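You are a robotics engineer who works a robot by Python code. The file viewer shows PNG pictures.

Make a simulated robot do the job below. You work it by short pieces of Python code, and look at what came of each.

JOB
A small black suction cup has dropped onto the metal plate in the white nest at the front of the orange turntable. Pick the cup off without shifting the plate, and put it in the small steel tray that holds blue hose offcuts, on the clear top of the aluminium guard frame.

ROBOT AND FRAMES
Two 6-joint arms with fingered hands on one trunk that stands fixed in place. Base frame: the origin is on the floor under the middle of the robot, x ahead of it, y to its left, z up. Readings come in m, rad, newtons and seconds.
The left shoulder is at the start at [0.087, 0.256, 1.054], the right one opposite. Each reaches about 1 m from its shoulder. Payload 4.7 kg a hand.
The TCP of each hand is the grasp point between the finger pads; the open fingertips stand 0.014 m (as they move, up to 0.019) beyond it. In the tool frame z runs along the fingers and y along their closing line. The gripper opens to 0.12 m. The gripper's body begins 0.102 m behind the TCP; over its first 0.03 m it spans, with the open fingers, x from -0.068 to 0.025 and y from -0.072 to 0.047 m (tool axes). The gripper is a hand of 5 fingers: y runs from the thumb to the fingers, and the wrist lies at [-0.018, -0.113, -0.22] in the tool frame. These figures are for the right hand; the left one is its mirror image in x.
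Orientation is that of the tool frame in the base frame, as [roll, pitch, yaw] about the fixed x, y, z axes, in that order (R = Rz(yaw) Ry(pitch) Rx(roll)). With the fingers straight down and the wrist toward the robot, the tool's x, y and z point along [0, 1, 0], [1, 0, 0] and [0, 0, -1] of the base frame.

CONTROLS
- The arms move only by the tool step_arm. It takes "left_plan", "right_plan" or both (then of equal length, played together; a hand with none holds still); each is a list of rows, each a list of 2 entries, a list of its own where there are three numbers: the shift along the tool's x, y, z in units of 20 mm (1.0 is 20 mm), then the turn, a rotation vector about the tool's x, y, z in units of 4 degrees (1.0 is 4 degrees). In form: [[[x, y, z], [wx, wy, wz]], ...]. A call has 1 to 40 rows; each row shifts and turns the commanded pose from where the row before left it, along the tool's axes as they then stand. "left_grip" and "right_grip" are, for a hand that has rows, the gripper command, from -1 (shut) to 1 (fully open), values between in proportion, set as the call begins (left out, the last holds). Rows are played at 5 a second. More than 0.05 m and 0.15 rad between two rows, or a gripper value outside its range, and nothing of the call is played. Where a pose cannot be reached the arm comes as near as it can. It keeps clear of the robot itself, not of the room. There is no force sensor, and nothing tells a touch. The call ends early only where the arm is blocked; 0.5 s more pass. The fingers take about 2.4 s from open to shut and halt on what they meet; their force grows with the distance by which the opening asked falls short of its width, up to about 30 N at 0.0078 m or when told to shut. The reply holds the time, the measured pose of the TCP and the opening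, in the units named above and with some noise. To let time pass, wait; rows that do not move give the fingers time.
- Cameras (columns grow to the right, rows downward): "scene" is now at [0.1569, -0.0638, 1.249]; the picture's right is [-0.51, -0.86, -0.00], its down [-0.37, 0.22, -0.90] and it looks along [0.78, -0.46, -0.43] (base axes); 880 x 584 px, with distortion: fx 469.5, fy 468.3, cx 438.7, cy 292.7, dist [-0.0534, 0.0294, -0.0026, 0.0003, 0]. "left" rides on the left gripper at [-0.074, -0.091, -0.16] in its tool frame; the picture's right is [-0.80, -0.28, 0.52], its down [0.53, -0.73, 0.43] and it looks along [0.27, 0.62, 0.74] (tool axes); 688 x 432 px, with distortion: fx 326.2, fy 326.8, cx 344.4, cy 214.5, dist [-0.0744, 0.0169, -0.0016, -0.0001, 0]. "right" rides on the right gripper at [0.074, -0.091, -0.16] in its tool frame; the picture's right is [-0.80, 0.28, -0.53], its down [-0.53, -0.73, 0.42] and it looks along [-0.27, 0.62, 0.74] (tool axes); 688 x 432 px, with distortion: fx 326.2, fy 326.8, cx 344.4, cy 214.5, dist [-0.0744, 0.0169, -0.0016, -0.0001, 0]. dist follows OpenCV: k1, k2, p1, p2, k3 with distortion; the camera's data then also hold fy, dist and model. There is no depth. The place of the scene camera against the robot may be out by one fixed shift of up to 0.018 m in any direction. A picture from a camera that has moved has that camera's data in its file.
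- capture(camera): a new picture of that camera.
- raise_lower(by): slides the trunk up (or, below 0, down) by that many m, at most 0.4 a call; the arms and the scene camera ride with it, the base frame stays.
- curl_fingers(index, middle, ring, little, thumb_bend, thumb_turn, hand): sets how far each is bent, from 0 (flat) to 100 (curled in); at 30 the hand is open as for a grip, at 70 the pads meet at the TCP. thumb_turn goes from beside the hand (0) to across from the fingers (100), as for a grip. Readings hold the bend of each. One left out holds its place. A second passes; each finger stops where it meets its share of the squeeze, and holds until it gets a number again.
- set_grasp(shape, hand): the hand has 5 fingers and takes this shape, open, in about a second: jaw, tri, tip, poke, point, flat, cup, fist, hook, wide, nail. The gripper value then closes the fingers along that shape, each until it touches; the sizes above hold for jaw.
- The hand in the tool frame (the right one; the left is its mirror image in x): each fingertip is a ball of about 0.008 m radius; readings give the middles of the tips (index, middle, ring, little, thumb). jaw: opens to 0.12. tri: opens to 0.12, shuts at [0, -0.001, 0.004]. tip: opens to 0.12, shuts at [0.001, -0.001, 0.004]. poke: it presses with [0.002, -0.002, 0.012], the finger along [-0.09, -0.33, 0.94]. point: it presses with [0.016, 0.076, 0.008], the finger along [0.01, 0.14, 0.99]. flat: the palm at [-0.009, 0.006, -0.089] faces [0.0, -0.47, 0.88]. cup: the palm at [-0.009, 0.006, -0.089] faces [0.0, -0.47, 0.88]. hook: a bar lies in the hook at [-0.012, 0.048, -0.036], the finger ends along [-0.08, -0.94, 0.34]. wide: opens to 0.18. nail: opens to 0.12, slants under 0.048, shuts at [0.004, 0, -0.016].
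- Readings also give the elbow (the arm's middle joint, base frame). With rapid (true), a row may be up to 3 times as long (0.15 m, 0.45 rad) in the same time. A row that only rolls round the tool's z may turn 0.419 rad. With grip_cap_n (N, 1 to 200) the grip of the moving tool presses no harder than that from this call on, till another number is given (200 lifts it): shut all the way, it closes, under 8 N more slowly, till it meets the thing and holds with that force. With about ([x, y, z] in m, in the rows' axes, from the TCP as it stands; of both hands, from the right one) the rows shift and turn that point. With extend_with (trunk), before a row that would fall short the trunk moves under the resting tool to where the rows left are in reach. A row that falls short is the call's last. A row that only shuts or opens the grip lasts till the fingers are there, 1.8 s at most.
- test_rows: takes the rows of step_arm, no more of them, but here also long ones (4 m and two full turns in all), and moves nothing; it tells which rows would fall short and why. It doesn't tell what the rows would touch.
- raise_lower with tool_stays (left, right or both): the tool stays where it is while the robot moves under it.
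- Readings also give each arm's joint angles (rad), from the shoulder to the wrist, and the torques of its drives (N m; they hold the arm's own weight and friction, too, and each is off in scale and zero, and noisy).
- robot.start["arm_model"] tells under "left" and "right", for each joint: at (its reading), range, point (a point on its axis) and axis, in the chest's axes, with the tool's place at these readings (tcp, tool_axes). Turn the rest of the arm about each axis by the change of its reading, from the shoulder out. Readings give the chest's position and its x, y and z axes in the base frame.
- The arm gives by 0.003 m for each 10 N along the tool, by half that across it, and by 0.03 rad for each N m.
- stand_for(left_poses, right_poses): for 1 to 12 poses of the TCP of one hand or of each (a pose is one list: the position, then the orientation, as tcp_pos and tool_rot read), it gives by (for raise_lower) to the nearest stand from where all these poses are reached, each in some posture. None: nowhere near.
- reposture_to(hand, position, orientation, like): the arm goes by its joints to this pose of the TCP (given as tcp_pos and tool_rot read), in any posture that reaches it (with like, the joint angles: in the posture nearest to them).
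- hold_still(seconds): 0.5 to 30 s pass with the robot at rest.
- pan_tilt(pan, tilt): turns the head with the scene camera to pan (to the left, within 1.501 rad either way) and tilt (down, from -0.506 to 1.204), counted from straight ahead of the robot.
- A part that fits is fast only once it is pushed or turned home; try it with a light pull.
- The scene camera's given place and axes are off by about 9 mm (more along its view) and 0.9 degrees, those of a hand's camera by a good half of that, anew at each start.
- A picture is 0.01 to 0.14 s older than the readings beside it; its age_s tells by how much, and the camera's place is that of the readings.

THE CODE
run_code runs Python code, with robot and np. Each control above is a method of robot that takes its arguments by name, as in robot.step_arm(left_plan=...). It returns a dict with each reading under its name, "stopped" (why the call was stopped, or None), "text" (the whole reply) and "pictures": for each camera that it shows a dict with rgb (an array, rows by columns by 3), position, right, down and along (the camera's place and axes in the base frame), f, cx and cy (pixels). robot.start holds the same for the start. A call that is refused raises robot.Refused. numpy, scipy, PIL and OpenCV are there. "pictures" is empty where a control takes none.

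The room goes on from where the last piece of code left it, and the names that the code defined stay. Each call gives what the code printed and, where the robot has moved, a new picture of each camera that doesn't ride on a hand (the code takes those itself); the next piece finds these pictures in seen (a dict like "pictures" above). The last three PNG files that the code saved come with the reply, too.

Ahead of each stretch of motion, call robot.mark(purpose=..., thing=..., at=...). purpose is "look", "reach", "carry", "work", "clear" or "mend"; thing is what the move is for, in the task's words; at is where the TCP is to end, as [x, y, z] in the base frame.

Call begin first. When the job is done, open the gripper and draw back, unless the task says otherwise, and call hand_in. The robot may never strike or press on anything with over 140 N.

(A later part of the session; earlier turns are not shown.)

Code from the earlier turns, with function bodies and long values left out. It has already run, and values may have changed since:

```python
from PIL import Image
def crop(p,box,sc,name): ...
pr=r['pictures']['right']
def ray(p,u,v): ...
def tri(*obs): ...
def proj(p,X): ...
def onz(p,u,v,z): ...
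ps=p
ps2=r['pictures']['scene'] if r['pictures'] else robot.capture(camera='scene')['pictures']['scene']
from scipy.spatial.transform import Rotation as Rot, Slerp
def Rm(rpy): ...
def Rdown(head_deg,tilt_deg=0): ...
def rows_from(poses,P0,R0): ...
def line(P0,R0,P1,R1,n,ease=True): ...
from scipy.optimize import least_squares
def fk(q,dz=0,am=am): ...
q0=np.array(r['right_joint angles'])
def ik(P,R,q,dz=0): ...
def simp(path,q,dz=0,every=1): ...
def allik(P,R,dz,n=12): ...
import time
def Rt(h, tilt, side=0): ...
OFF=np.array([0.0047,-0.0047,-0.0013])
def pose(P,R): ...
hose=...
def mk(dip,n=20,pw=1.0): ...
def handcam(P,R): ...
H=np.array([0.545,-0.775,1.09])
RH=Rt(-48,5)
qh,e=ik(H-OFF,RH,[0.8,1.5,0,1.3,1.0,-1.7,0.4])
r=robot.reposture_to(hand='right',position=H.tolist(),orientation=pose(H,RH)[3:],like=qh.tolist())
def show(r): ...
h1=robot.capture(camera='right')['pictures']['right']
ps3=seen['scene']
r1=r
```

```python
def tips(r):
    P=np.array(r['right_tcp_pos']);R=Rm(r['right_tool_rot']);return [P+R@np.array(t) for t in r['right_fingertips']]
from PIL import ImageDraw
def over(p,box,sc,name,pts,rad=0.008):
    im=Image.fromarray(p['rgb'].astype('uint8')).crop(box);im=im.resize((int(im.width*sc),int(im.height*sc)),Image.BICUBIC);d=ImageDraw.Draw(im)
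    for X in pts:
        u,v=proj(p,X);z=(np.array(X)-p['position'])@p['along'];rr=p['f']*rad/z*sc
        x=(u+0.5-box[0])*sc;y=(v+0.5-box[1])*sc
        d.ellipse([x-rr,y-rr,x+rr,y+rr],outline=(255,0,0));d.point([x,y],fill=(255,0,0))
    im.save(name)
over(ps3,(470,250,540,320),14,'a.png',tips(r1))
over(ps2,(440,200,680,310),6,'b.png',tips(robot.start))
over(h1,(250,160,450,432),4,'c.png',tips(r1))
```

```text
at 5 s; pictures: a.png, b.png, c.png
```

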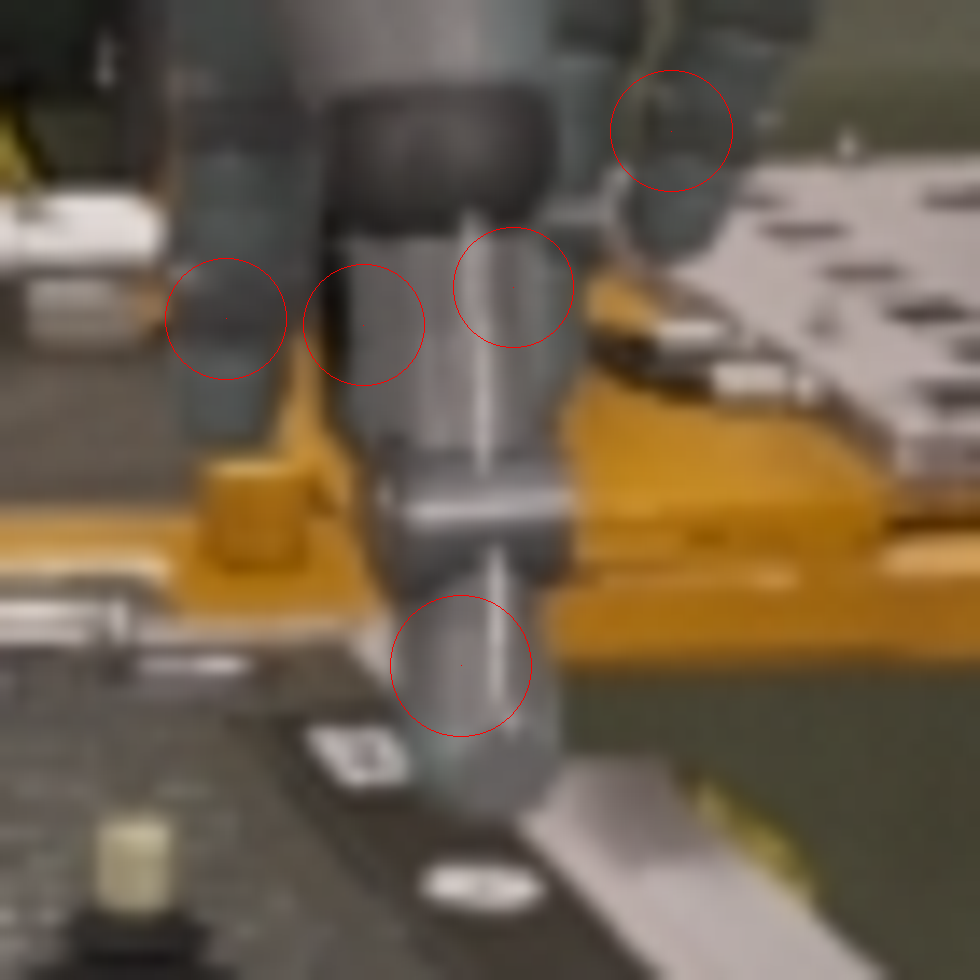

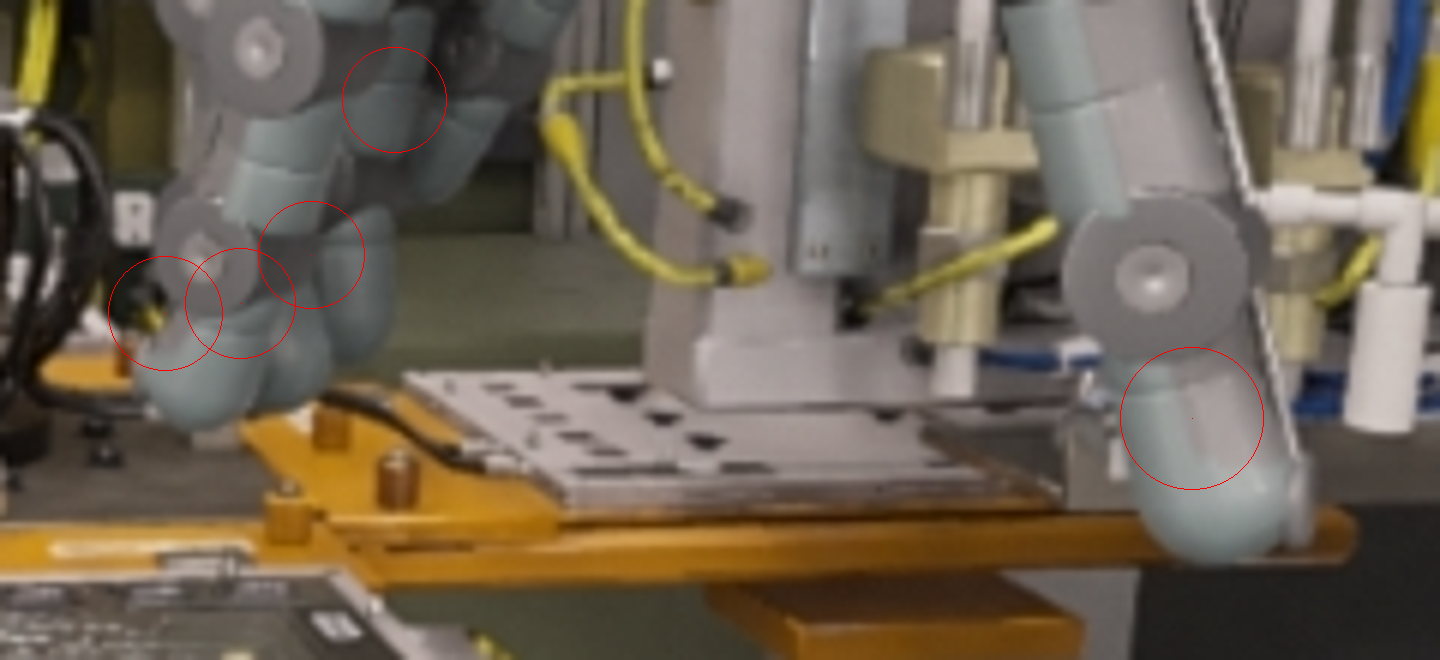

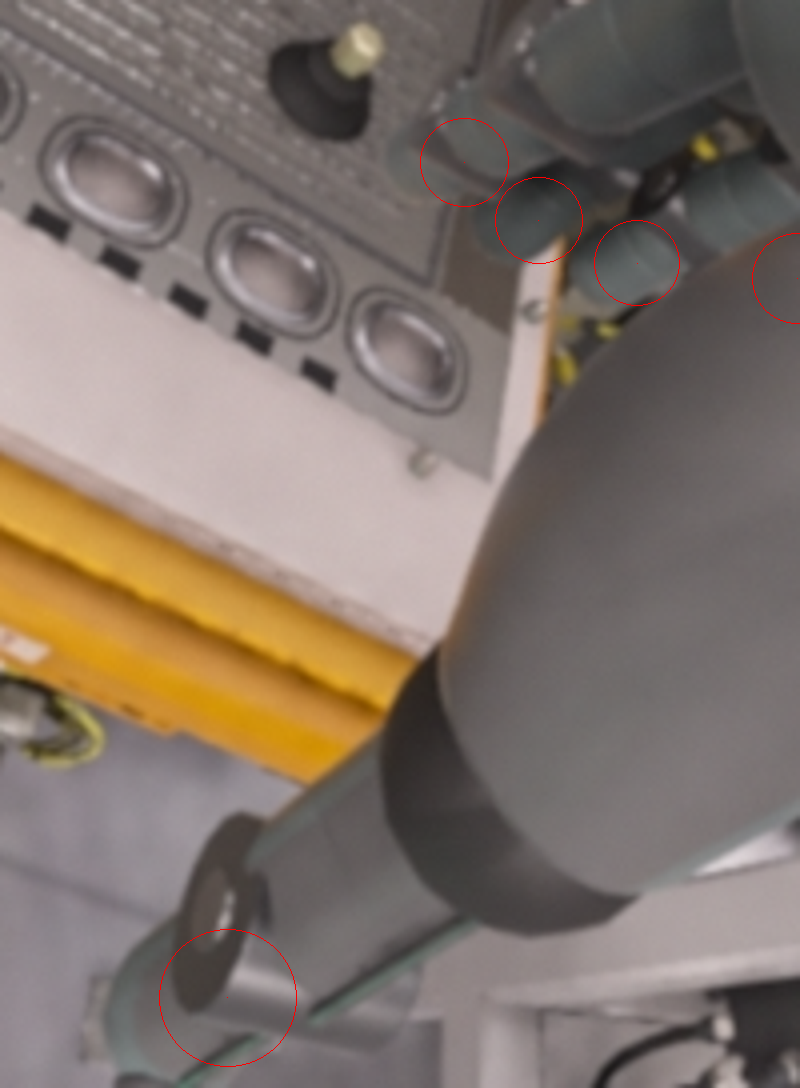

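```python
def gcrop(p,box,sc,name,step=10):
    im=Image.fromarray(p['rgb'].astype('uint8')).crop(box);im=im.resize((int(im.width*sc),int(im.height*sc)),Image.BICUBIC);d=ImageDraw.Draw(im)
    for u in range(-(-box[0]//step)*step,box[2],step):
        x=(u+0.5-box[0])*sc;d.line([x,0,x,8],fill=(255,0,0));d.text((x+2,8),str(u),fill=(255,0,0))
    for v in range(-(-box[1]//step)*step,box[3],step):
        y=(v+0.5-box[1])*sc;d.line([0,y,8,y],fill=(255,0,0));d.text((10,y-4),str(v),fill=(255,0,0))
    im.save(name)
gcrop(ps2,(360,275,570,390),7,'a.png');gcrop(h1,(0,0,450,340),3.4,'b.png',20);gcrop(ps,(540,175,790,310),6,'c.png')
```

```text
at 5 s; pictures: a.png, b.png, c.png
```

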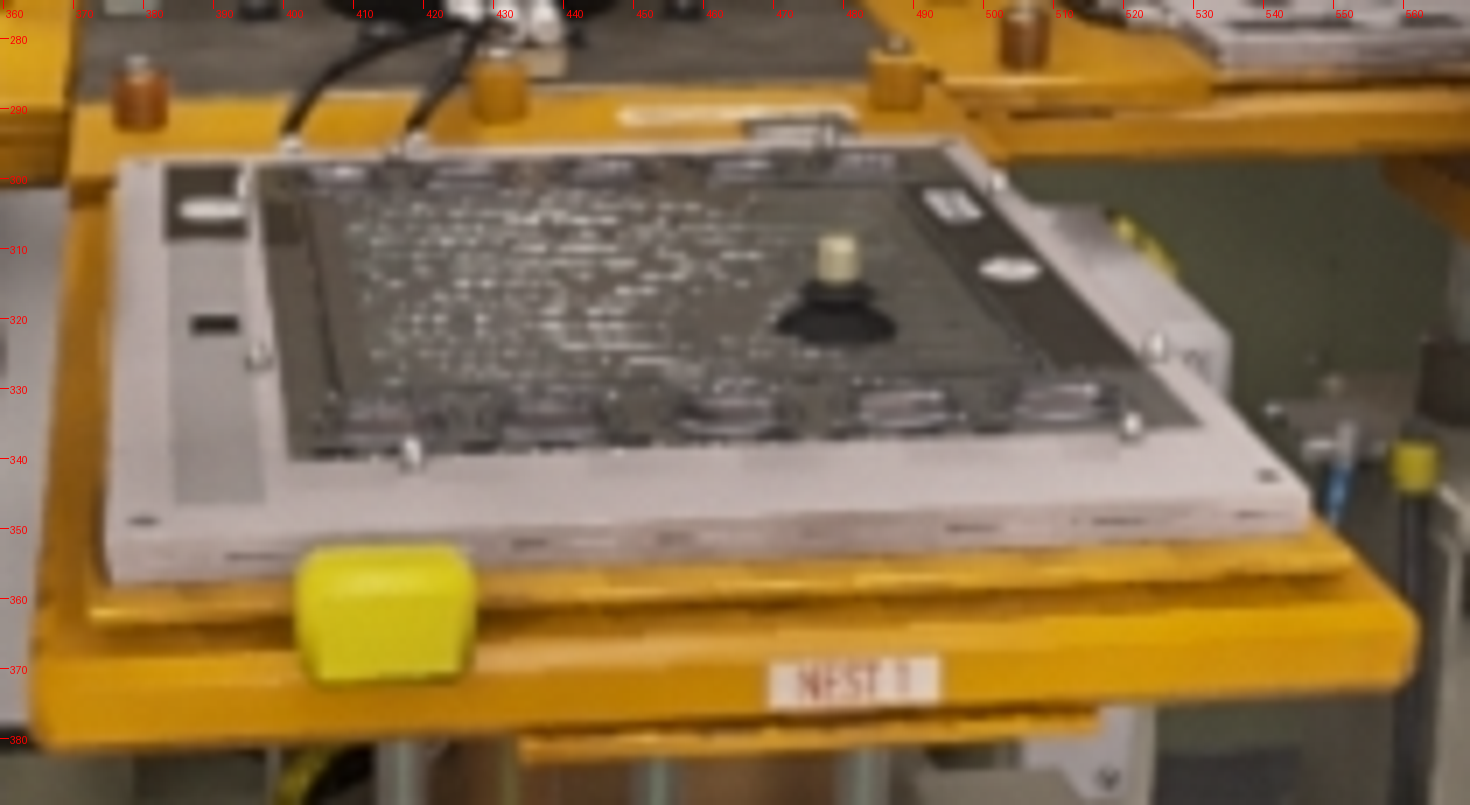

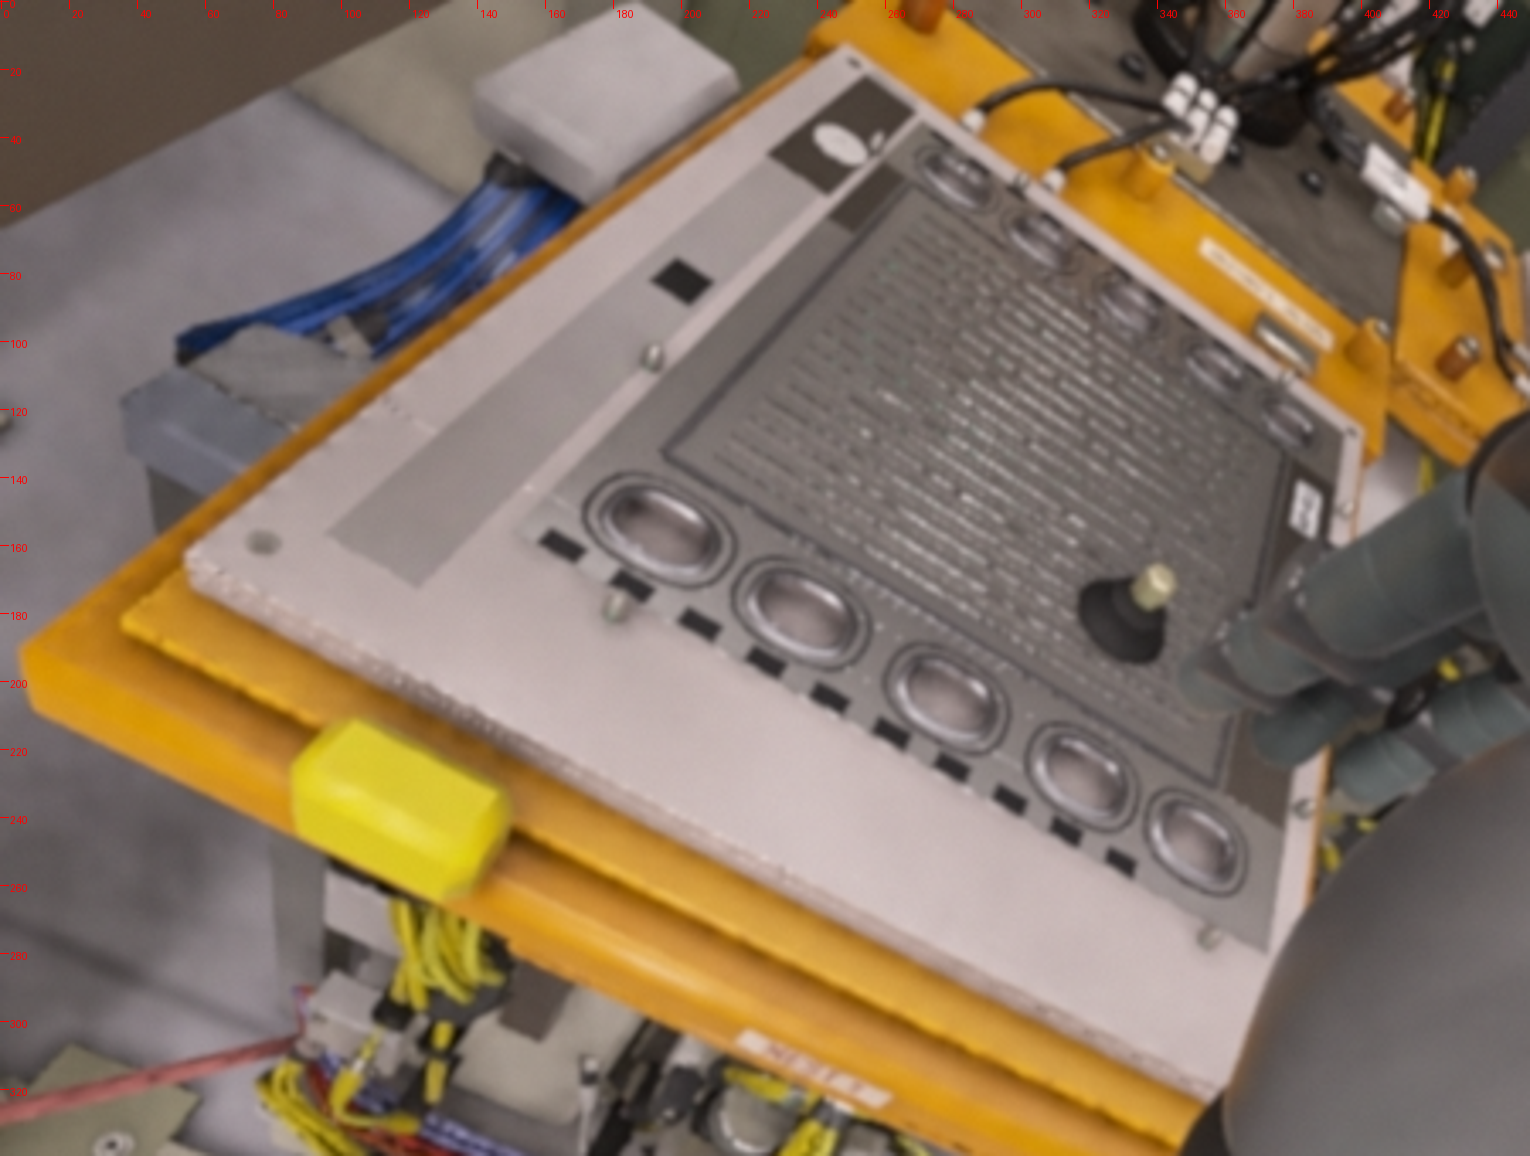

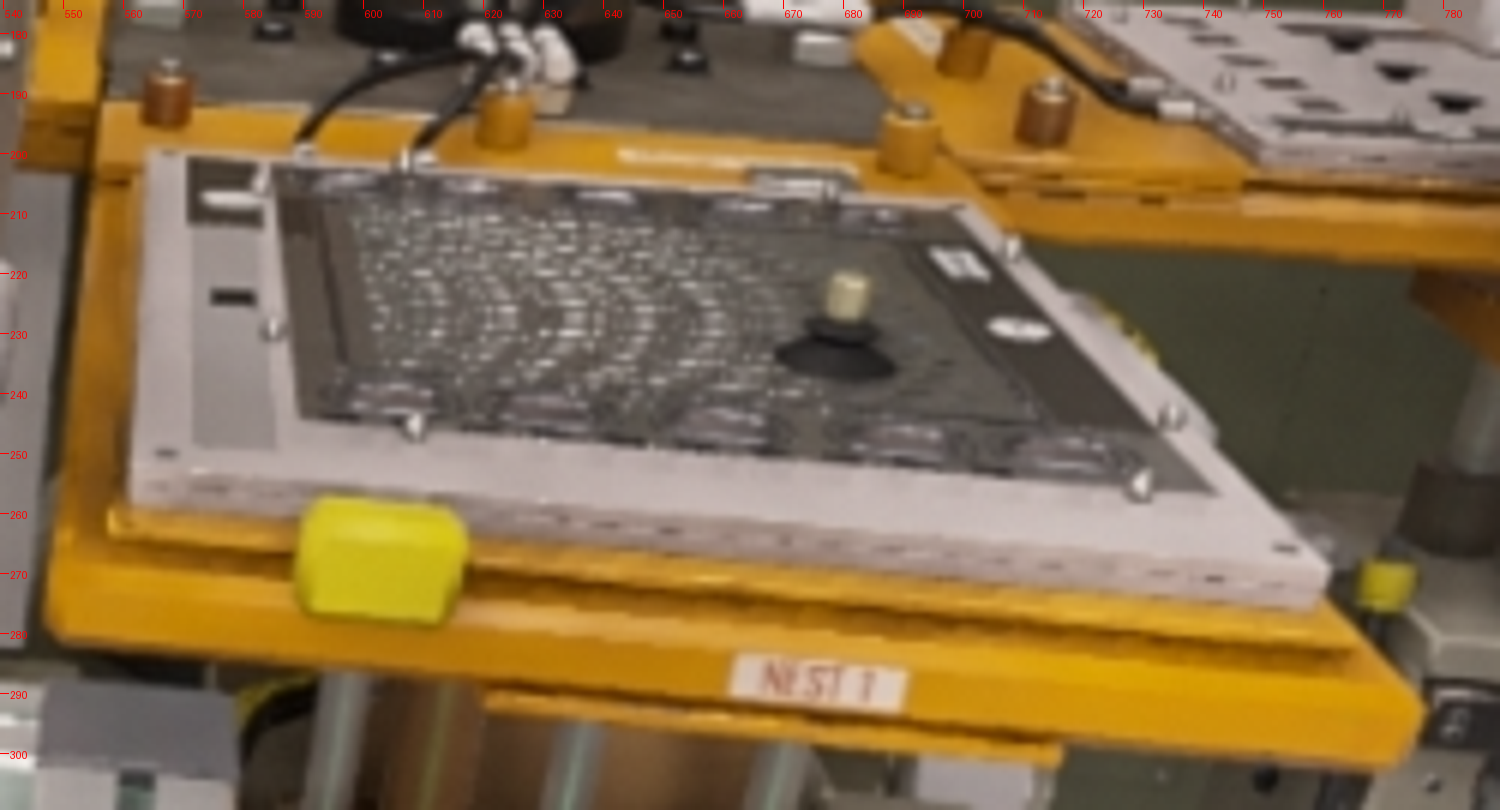

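```python
cams={'ps':(ps,'s'),'ps2':(ps2,'s'),'ps3':(ps3,'s'),'pr':(pr,'h'),'h1':(h1,'h')}
def A(x,y): return ('ps2',360+x/7-.5,275+y/7-.5)
def B(x,y): return ('h1',x/3.4-.5,y/3.4-.5)
def C_(x,y): return ('ps',540+x/6-.5,175+y/6-.5)
def D(x,y): return ('pr',x/2-.5,y/2-.5)
pts={
'holeL':[A(143,521),B(263,543),C_(166,454)],
'sq':[A(215,325),B(682,281),C_(233,298)],
'oval':[A(211,210),B(839,144),C_(232,199)],
'holeBL':[B(854,63),C_(170,153)],
'greyFL':[A(176,504),B(326,533),C_(193,447)],
'greyFR':[A(266,502),B(420,587),C_(276,451)],
'label':[A(953,206),B(1306,509),C_(961,264)],
'plateFR':[A(1204,425),B(1267,953),C_(1220,495)],
'nestlabel':[A(855,683),B(814,1068),C_(818,682)],
'peg':[A(1025,8),B(1466,346),C_(1053,86)],
'top':[('ps2',479.2,309.4),('ps3',479.1,308.8),('h1',341.1,169.8),C_(851,279)],
'base':[('ps2',479.0,321.3),('ps3',479.0,320.9),('h1',329.5,182.2),C_(836,360)],
't_nl':[('ps',285.7,366.5),D(247,90)],'t_fl':[('ps',374.5,312.5),D(445,155)],'t_fr':[('ps',440,334.5),D(437,245)],'t_nr':[('ps',355.8,400),D(214,183)],
'screw':[('ps',760,558),D(365,763)],'gauge':[('ps',411,268),D(664,194)],'blue1':[('ps',371.5,355.7),D(377,188)],
'gland':[('ps2',263.6,208.3),D(928,52)],
}
sig={k:0.7 for k in pts}
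for k in ['t_nl','t_fl','t_fr','t_nr','screw','gauge','blue1','gland']: sig[k]=1.5
T0=tips(robot.start);T1=tips(r1)
known=[(T1[4],('ps3',504.1,302.7)),(T1[0],('ps3',485.8,277.5)),(T1[3],('ps3',517.4,264.5)),(T0[4],('ps2',641.5,281.5)),(T0[0],('ps2',472,261.2)),
 (T1[0],('h1',357.5,199.5)),(T1[1],('h1',378.5,215)),(T1[2],('h1',402.5,226.5)),(T1[4],('h1',294,411.5))]
level=['holeL','sq','oval','holeBL','greyFL','greyFR']; level2=['label','plateFR','base']
def corr(p,e):
    M=np.array([p['right'],p['down'],p['along']],float).T;U,_,Vt=np.linalg.svd(M);M=U@Vt
    M2=M@Rot.from_rotvec(e[3:6]).as_matrix();q=dict(p);q.update(position=np.array(p['position'])+M@e[:3],right=M2[:,0],down=M2[:,1],along=M2[:,2]);return q
def BA():
    names=list(pts)
    X0=np.concatenate([tri(*[(cams[c][0],u,v) for c,u,v in pts[n]])[0] for n in names])
    def f(x):
        E={'s':x[:6],'h':x[6:12]};cc={k:corr(v[0],E[v[1]]) for k,v in cams.items()};X=dict(zip(names,x[12:].reshape(-1,3)));res=[]
        for n in names:
            for c,u,v in pts[n]: res+=list((proj(cc[c],X[n])-[u,v])/sig[n])
        for Xk,(c,u,v) in known:
            dd=np.linalg.norm(Xk-cc[c]['position']);res+=list((proj(cc[c],Xk)-[u,v])/np.hypot(1,0.002*cc[c]['f']/dd))
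        res+=list(x[:3]/0.009)+list(x[3:6]/0.01)+list(x[6:9]/0.004)+list(x[9:12]/0.006)
        zm=np.mean([X[n][2] for n in level]);res+=[(X[n][2]-zm)/0.0007 for n in level]+[(X[n][2]-zm-0.002)/0.002 for n in level2]
        res+=list((X['top'][:2]-X['base'][:2])/0.001)
        zt=np.mean([X[n][2] for n in names if n.startswith('t_')]);res+=[(X[n][2]-zt)/0.001 for n in names if n.startswith('t_')]
        return np.array(res)
    s=least_squares(f,np.r_[np.zeros(12),X0],loss='soft_l1',f_scale=2,x_scale=0.01)
    cov=np.linalg.inv(s.jac.T@s.jac);sd=np.sqrt(np.diag(cov))
    print('cost',s.cost,len(s.fun),'scene',s.x[:6].round(4),'hand',s.x[6:12].round(4))
    X=dict(zip(names,s.x[12:].reshape(-1,3)))
    for i,n in enumerate(names): print(n,X[n].round(4),sd[12+3*i:15+3*i].round(4))
    return s.x[:6],s.x[6:12],X
Es,Eh,X=BA()
```

```text
cost 6.896328222790553 151 scene [-0.0069 -0.0052 -0.0098  0.0053  0.0043 -0.0018] hand [ 0.0038  0.0002  0.0018  0.0008  0.0062 -0.0039]
holeL [ 0.7399 -0.6807  0.9563] [0.0016 0.0017 0.0017]
sq [ 0.8488 -0.8219  0.9562] [0.0022 0.0023 0.0018]
oval [ 0.9481 -0.923   0.9563] [0.0028 0.0031 0.0018]
holeBL [ 1.0159 -0.9567  0.9562] [0.0035 0.0035 0.0018]
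greyFL [ 0.7421 -0.6948  0.9563] [0.0016 0.0017 0.0017]
greyFR [ 0.7236 -0.7126  0.9563] [0.0015 0.0017 0.0017]
label [ 0.7369 -1.0958  0.9578] [0.0026 0.0047 0.0023]
plateFR [ 0.5478 -0.9299  0.9583] [0.0013 0.0025 0.0019]
nestlabel [ 0.5731 -0.7814  0.9204] [0.0011 0.0017 0.0019]
peg [ 0.8579 -1.351   0.9731] [0.0086 0.0165 0.0051]
top [ 0.6857 -0.9407  0.9875] [0.0017 0.0027 0.002 ]
base [ 0.6856 -0.9408  0.9591] [0.0017 0.0027 0.002 ]
t_nl [ 0.5314 -0.116   1.0135] [0.0036 0.0016 0.0025]
t_fl [ 0.5897 -0.2297  1.0133] [0.004  0.0019 0.0025]
t_fr [ 0.512  -0.2689  1.0132] [0.0033 0.0019 0.0025]
t_nr [ 0.4541 -0.1535  1.0135] [0.003  0.0015 0.0024]
screw [ 0.2315 -0.4101  0.8967] [0.0014 0.0026 0.0038]
gauge [ 0.8005 -0.3851  0.9589] [0.0091 0.0042 0.0052]
blue1 [ 0.5475 -0.2061  0.9874] [0.0043 0.0018 0.0034]
gland [ 0.7726 -0.4807  1.2315] [0.009  0.0045 0.0024]
at 5 s; pictures: none, as the robot has not moved
```

```python
Pc=np.array(r1['right_tcp_pos']);Rc=Rm(r1['right_tool_rot']);qc=np.array(r1['right_joint angles'])
print('model off',Pc-fk(qc)[0])
OFF=Pc-fk(qc)[0]
G=np.array([0.6856,-0.9408,0.985])
for dz in [0,0.1,0.15,0.2,0.3,0.4]:
    print(dz,[(t_,)+(lambda qe:(round(float(qe[0][3]),2),round(float(qe[1]),3)))(ik(G-OFF,Rt(-55,t_),[1.0,1.2,0,0.7,0.5,-1.2,0.3],dz)) for t_ in [0,5,10,15,20,25,30]])
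for h in [-45,-55,-65]:
  for t_ in [10,15,20,25,30]:
    tx=robot.test_rows(right_plan=rows_from(line(Pc,Rc,G+[0,0,0.04],Rt(h,t_),8)+[(G,Rt(h,t_))],Pc,Rc))['text'].split('\n')[0]
    print(h,t_,tx,'|',robot.stand_for(right_poses=[pose(G,Rt(h,t_))])['text'])
```

```text
model off [ 0.00362635 -0.00332746 -0.00557905]
0 [(0, 0.17, 0.036), (5, 0.17, 0.02), (10, 0.17, 0.005), (15, 0.54, 0.0), (20, 0.74, 0.0), (25, 0.87, 0.0), (30, 0.98, 0.0)]
0.1 [(0, 0.17, 0.024), (5, 0.17, 0.009), (10, 0.45, 0.0), (15, 0.68, 0.0), (20, 0.82, 0.0), (25, 0.93, 0.0), (30, 1.01, 0.0)]
0.15 [(0, 0.17, 0.022), (5, 0.17, 0.007), (10, 0.48, 0.0), (15, 0.69, 0.0), (20, 0.82, 0.0), (25, 0.92, 0.0), (30, 1.0, 0.0)]
0.2 [(0, 0.17, 0.022), (5, 0.17, 0.008), (10, 0.46, 0.0), (15, 0.67, 0.0), (20, 0.8, 0.0), (25, 0.89, 0.0), (30, 0.96, 0.0)]
0.3 [(0, 0.17, 0.031), (5, 0.17, 0.017), (10, 0.17, 0.004), (15, 0.48, 0.0), (20, 0.63, 0.0), (25, 0.73, 0.0), (30, 0.8, 0.0)]
0.4 [(0, 0.17, 0.05), (5, 0.17, 0.038), (10, 0.17, 0.027), (15, 0.17, 0.017), (20, 0.17, 0.008), (25, 0.17, 0.002), (30, 0.34, 0.0)]
-45 10 right hand would fall short: row 7, 8 (row 7: the arm is stretched; short by 0.006 m and 0.0 rad; the last pose is in reach with the trunk moved by 0.1 m; with extend_with the robot looks for a place from which the rows are in reach) | by: None
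-45 15 every row is in reach | by: None
-45 20 every row is in reach | by: None
-45 25 every row is in reach | by: 0.1
-45 30 every row is in reach | by: 0.0
-55 10 right hand would fall short: row 8 (row 8: the arm is stretched; short by 0.018 m and 0.017 rad; the last pose is in reach with the trunk moved by 0.05 m; with extend_with the robot looks for a place from which the rows are in reach) | by: None
-55 15 every row is in reach | by: None
-55 20 every row is in reach | by: None
-55 25 every row is in reach | by: 0.1
-55 30 every row is in reach | by: 0.0
-65 10 right hand would fall short: row 7, 8 (row 7: the arm is stretched; short by 0.004 m and 0.0 rad; the last pose is in reach with the trunk moved by 0.1 m; with extend_with the robot looks for a place from which the rows are in reach) | by: None
-65 15 every row is in reach | by: None
-65 20 every row is in reach | by: None
-65 25 every row is in reach | by: 0.1
-65 30 every row is in reach | by: 0.0
at 5 s; pictures: scene
```

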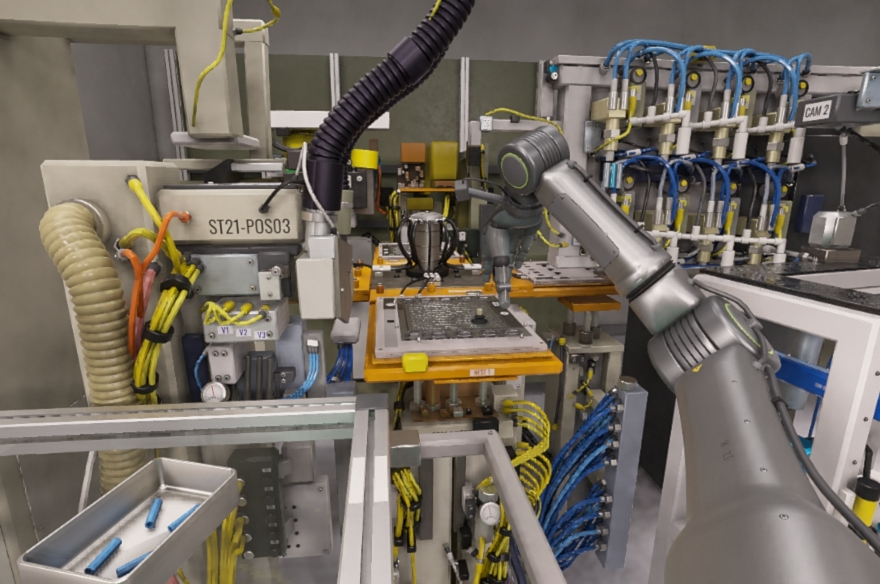

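```python
RG=Rt(-52,15)
stem=np.array([0.6856,-0.9408,0.984])
GP=stem-RG@[-0.0025,0.008,0.005]
HV=GP-RG[:,2]*0.04
print(GP,HV)
path=line(Pc,Rc,HV,RG,10)
rows=rows_from(path,H,RH)
print(robot.test_rows(right_plan=rows+rows_from([(GP,RG)],HV,RG))['text'])
robot.mark(purpose='reach',thing='suction cup',at=GP.round(4).tolist())
r=robot.step_arm(right_plan=rows,right_grip=-0.3,grip_cap_n=8)
show(r);r2=r
h2=robot.capture(camera='right')['pictures']['right']
crop(h2,(0,0,688,432),2,'a.png')
over(corr(h2,Eh),(250,200,400,360),7,'b.png',tips(r2)+[X['top'],X['base']])
```

```text
[ 0.68201584 -0.93215181  0.98675908] [ 0.67564204 -0.92399372  1.02539611]
every row is in reach
right fingertips at the last pose, as now bent (base frame): [[0.729, -0.98, 1.0], [0.713, -0.993, 0.999], [0.697, -1.005, 1.005], [0.678, -1.01, 1.025], [0.641, -0.88, 0.966]]
stopped None
clock 7.5
right_tcp_pos [0.6743, -0.9216, 1.0246]
right_tool_rot [2.887, 0.001, 0.666]
right_width 0.0419
right_shape jaw
right_bend [56.0, 56.0, 56.0, 56.0, 56.0, 100.0]
right_fingertips [[0.0075, 0.0292, 0.004], [-0.0131, 0.0283, 0.0049], [-0.0334, 0.0298, 0.0006], [-0.0509, 0.0324, -0.0132], [-0.0009, -0.0302, 0.004]]
right_joint angles [1.131, 1.243, 0.0, 0.679, 0.412, -1.264, 0.246]
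right_joint torques [23.16, 18.22, -0.53, 8.46, -0.45, 1.39, 0.11]
right_elbow [0.3324, -0.6154, 1.0613]
right joints allow a turn about the tool's z of [0.698, -0.349]
chest position [0.0055, -0.0042, 1.0207]
at 8 s; pictures: scene, a.png, b.png
```

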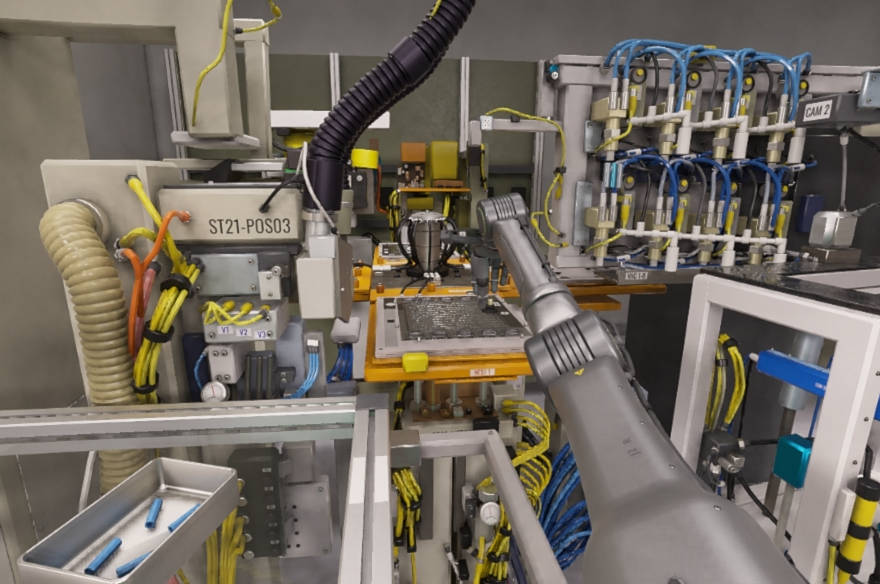

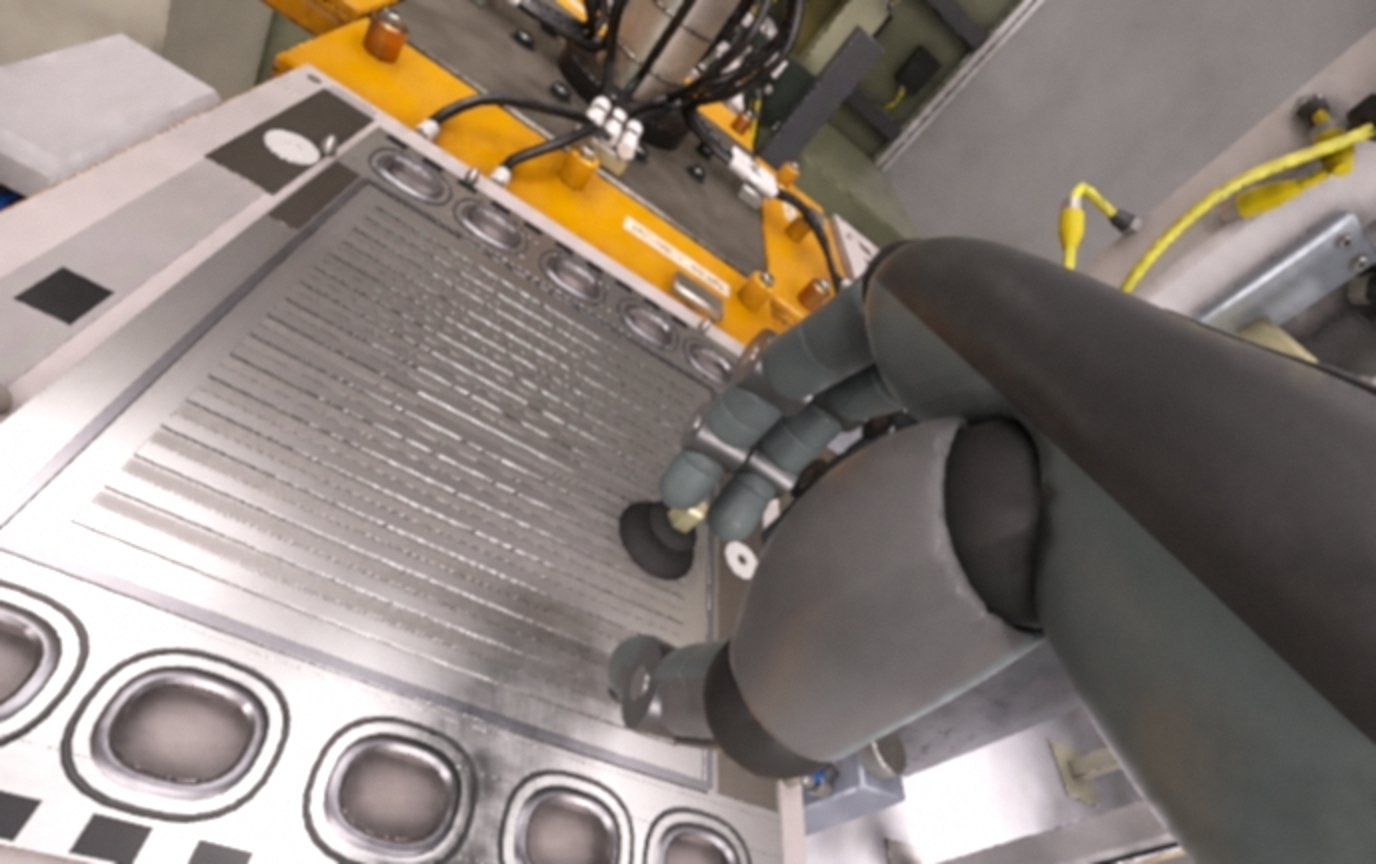

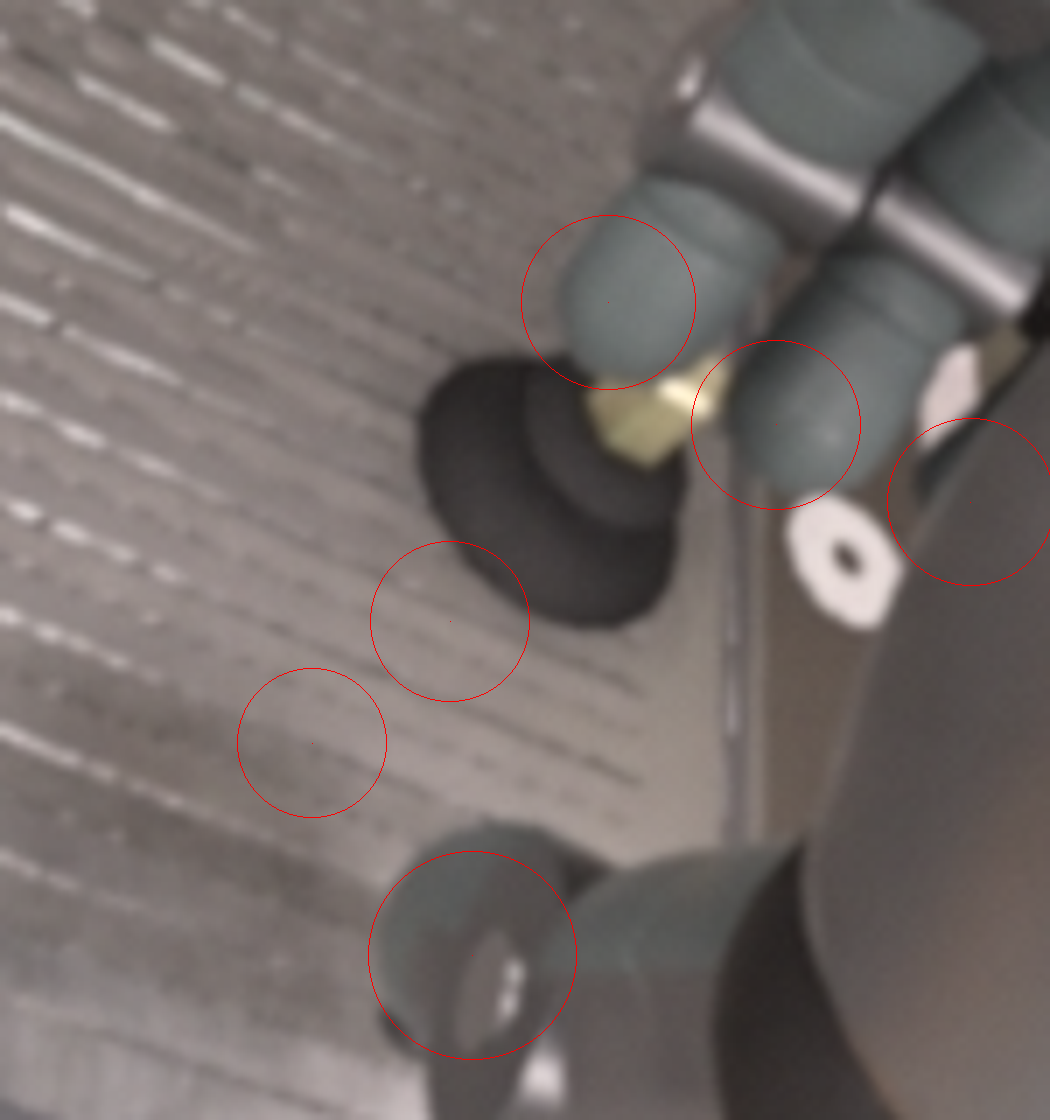

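```python
rr=robot.capture(camera='right');h2b=rr['pictures']['right'];show(rr)
print({k:v for k,v in h2.items() if k!='rgb'});print({k:v for k,v in h2b.items() if k!='rgb'})
over(corr(h2b,Eh),(0,0,480,432),3,'a.png',[X[n] for n in ['sq','oval','holeBL','label','plateFR','peg','top','base']],0.003)
ps4=robot.capture(camera='scene')['pictures']['scene']
over(corr(ps4,Es),(450,260,530,340),12,'b.png',tips(r2)+[X['top']])
print(np.abs(h2['rgb'].astype(float)-h2b['rgb']).mean())
```

```text
stopped None
{'position': array([ 0.6541, -0.7763,  1.1566]), 'right': array([-0.546 , -0.6036,  0.581 ]), 'down': array([-0.7908,  0.1424, -0.5952]), 'along': array([ 0.2766, -0.7844, -0.5551]), 'f': 326.2, 'cx': 344.4, 'cy': 214.5, 'fy': 326.8, 'dist': array([-0.0744,  0.0169, -0.0016, -0.0001,  0.    ]), 'model': 'radial', 'age_s': 0.04}
{'position': array([ 0.654 , -0.7765,  1.1564]), 'right': array([-0.5467, -0.6028,  0.5812]), 'down': array([-0.7904,  0.1423, -0.5958]), 'along': array([ 0.2765, -0.7851, -0.5543]), 'f': 326.2, 'cx': 344.4, 'cy': 214.5, 'fy': 326.8, 'dist': array([-0.0744,  0.0169, -0.0016, -0.0001,  0.    ]), 'model': 'radial', 'age_s': 0.04}
15.344288329026702
at 8 s; pictures: a.png, b.png
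```

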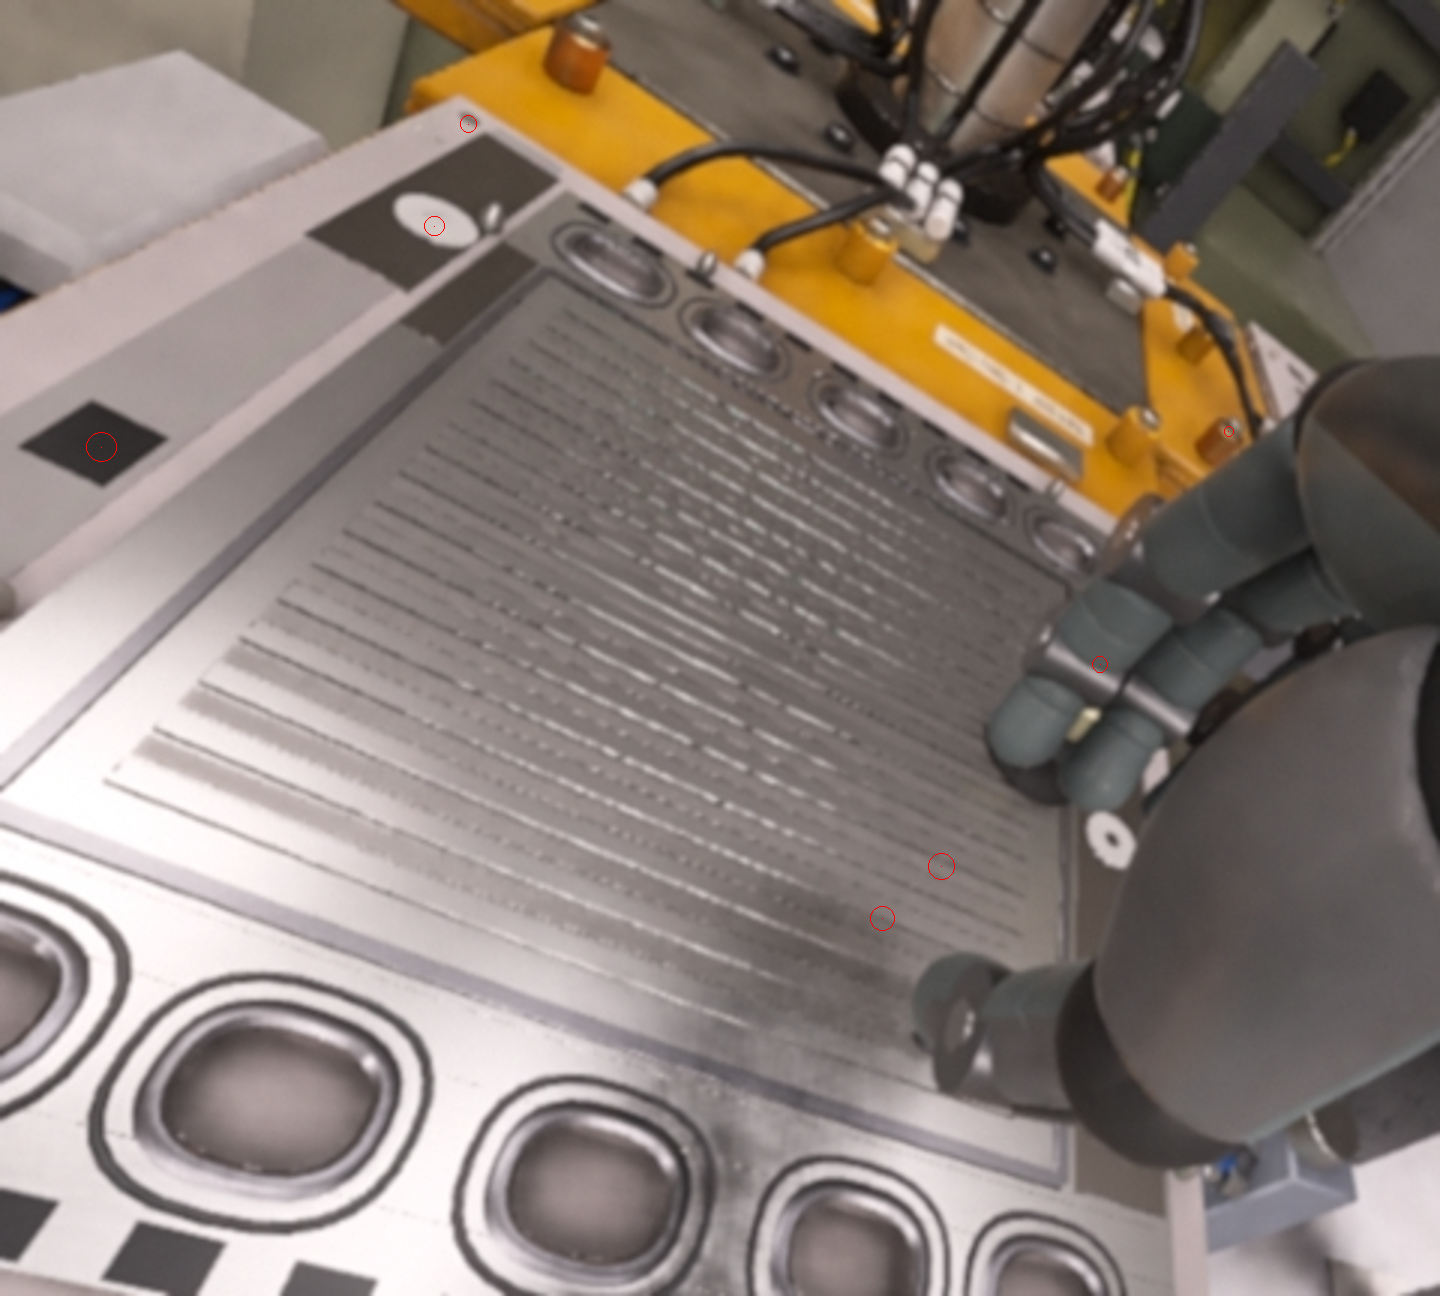

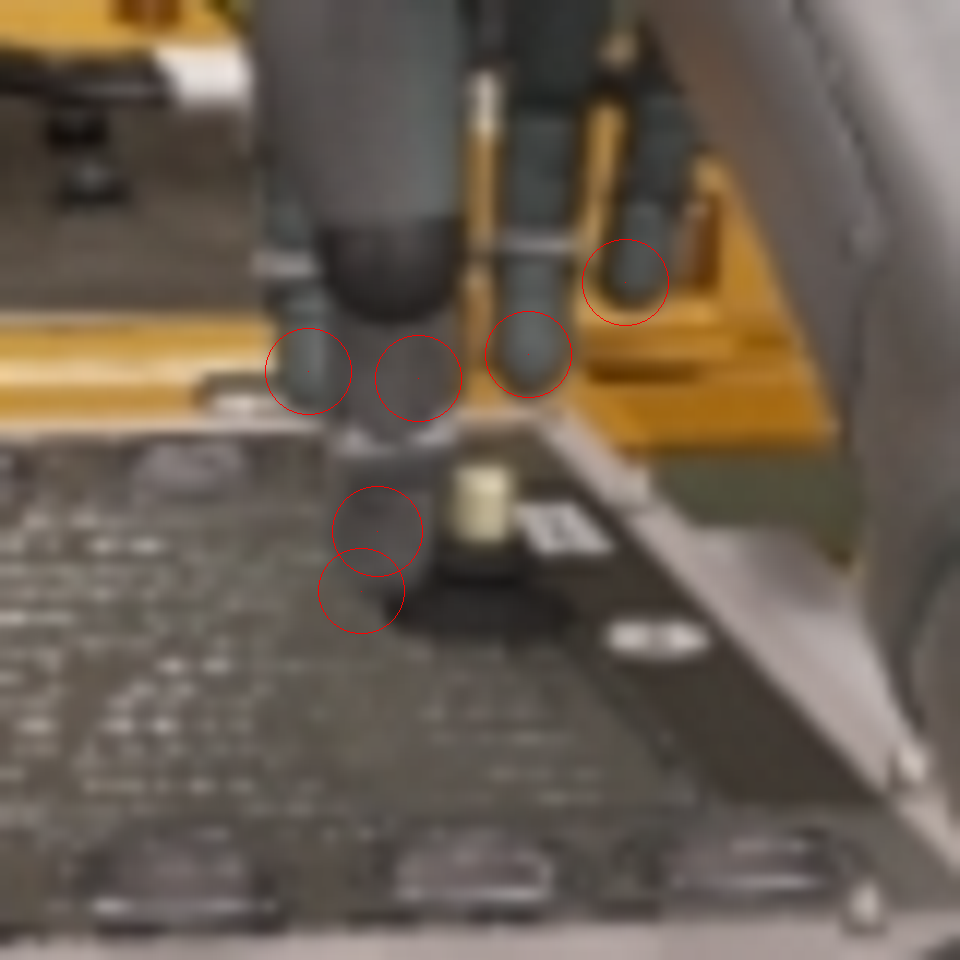

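```python
ims=[]
ps_after=seen['scene']
lst=[ps3,ps_after,ps4]
for i in range(3):
    rr=robot.capture(camera='scene');lst.append(rr['pictures']['scene']);print(rr['text'][-80:]);time.sleep(0.4)
W=Image.new('RGB',(3*480,2*400))
for i,p_ in enumerate(lst):
    W.paste(Image.fromarray(p_['rgb']).crop((460,285,520,335)).resize((480,400),Image.BICUBIC),((i%3)*480,(i//3)*400))
W.save('a.png')
h2c=robot.capture(camera='right')['pictures']['right']
gcrop(h2c,(290,200,410,300),10,'b.png')
```

```text
taken
taken
taken
at 8 s; pictures: a.png, b.png
```

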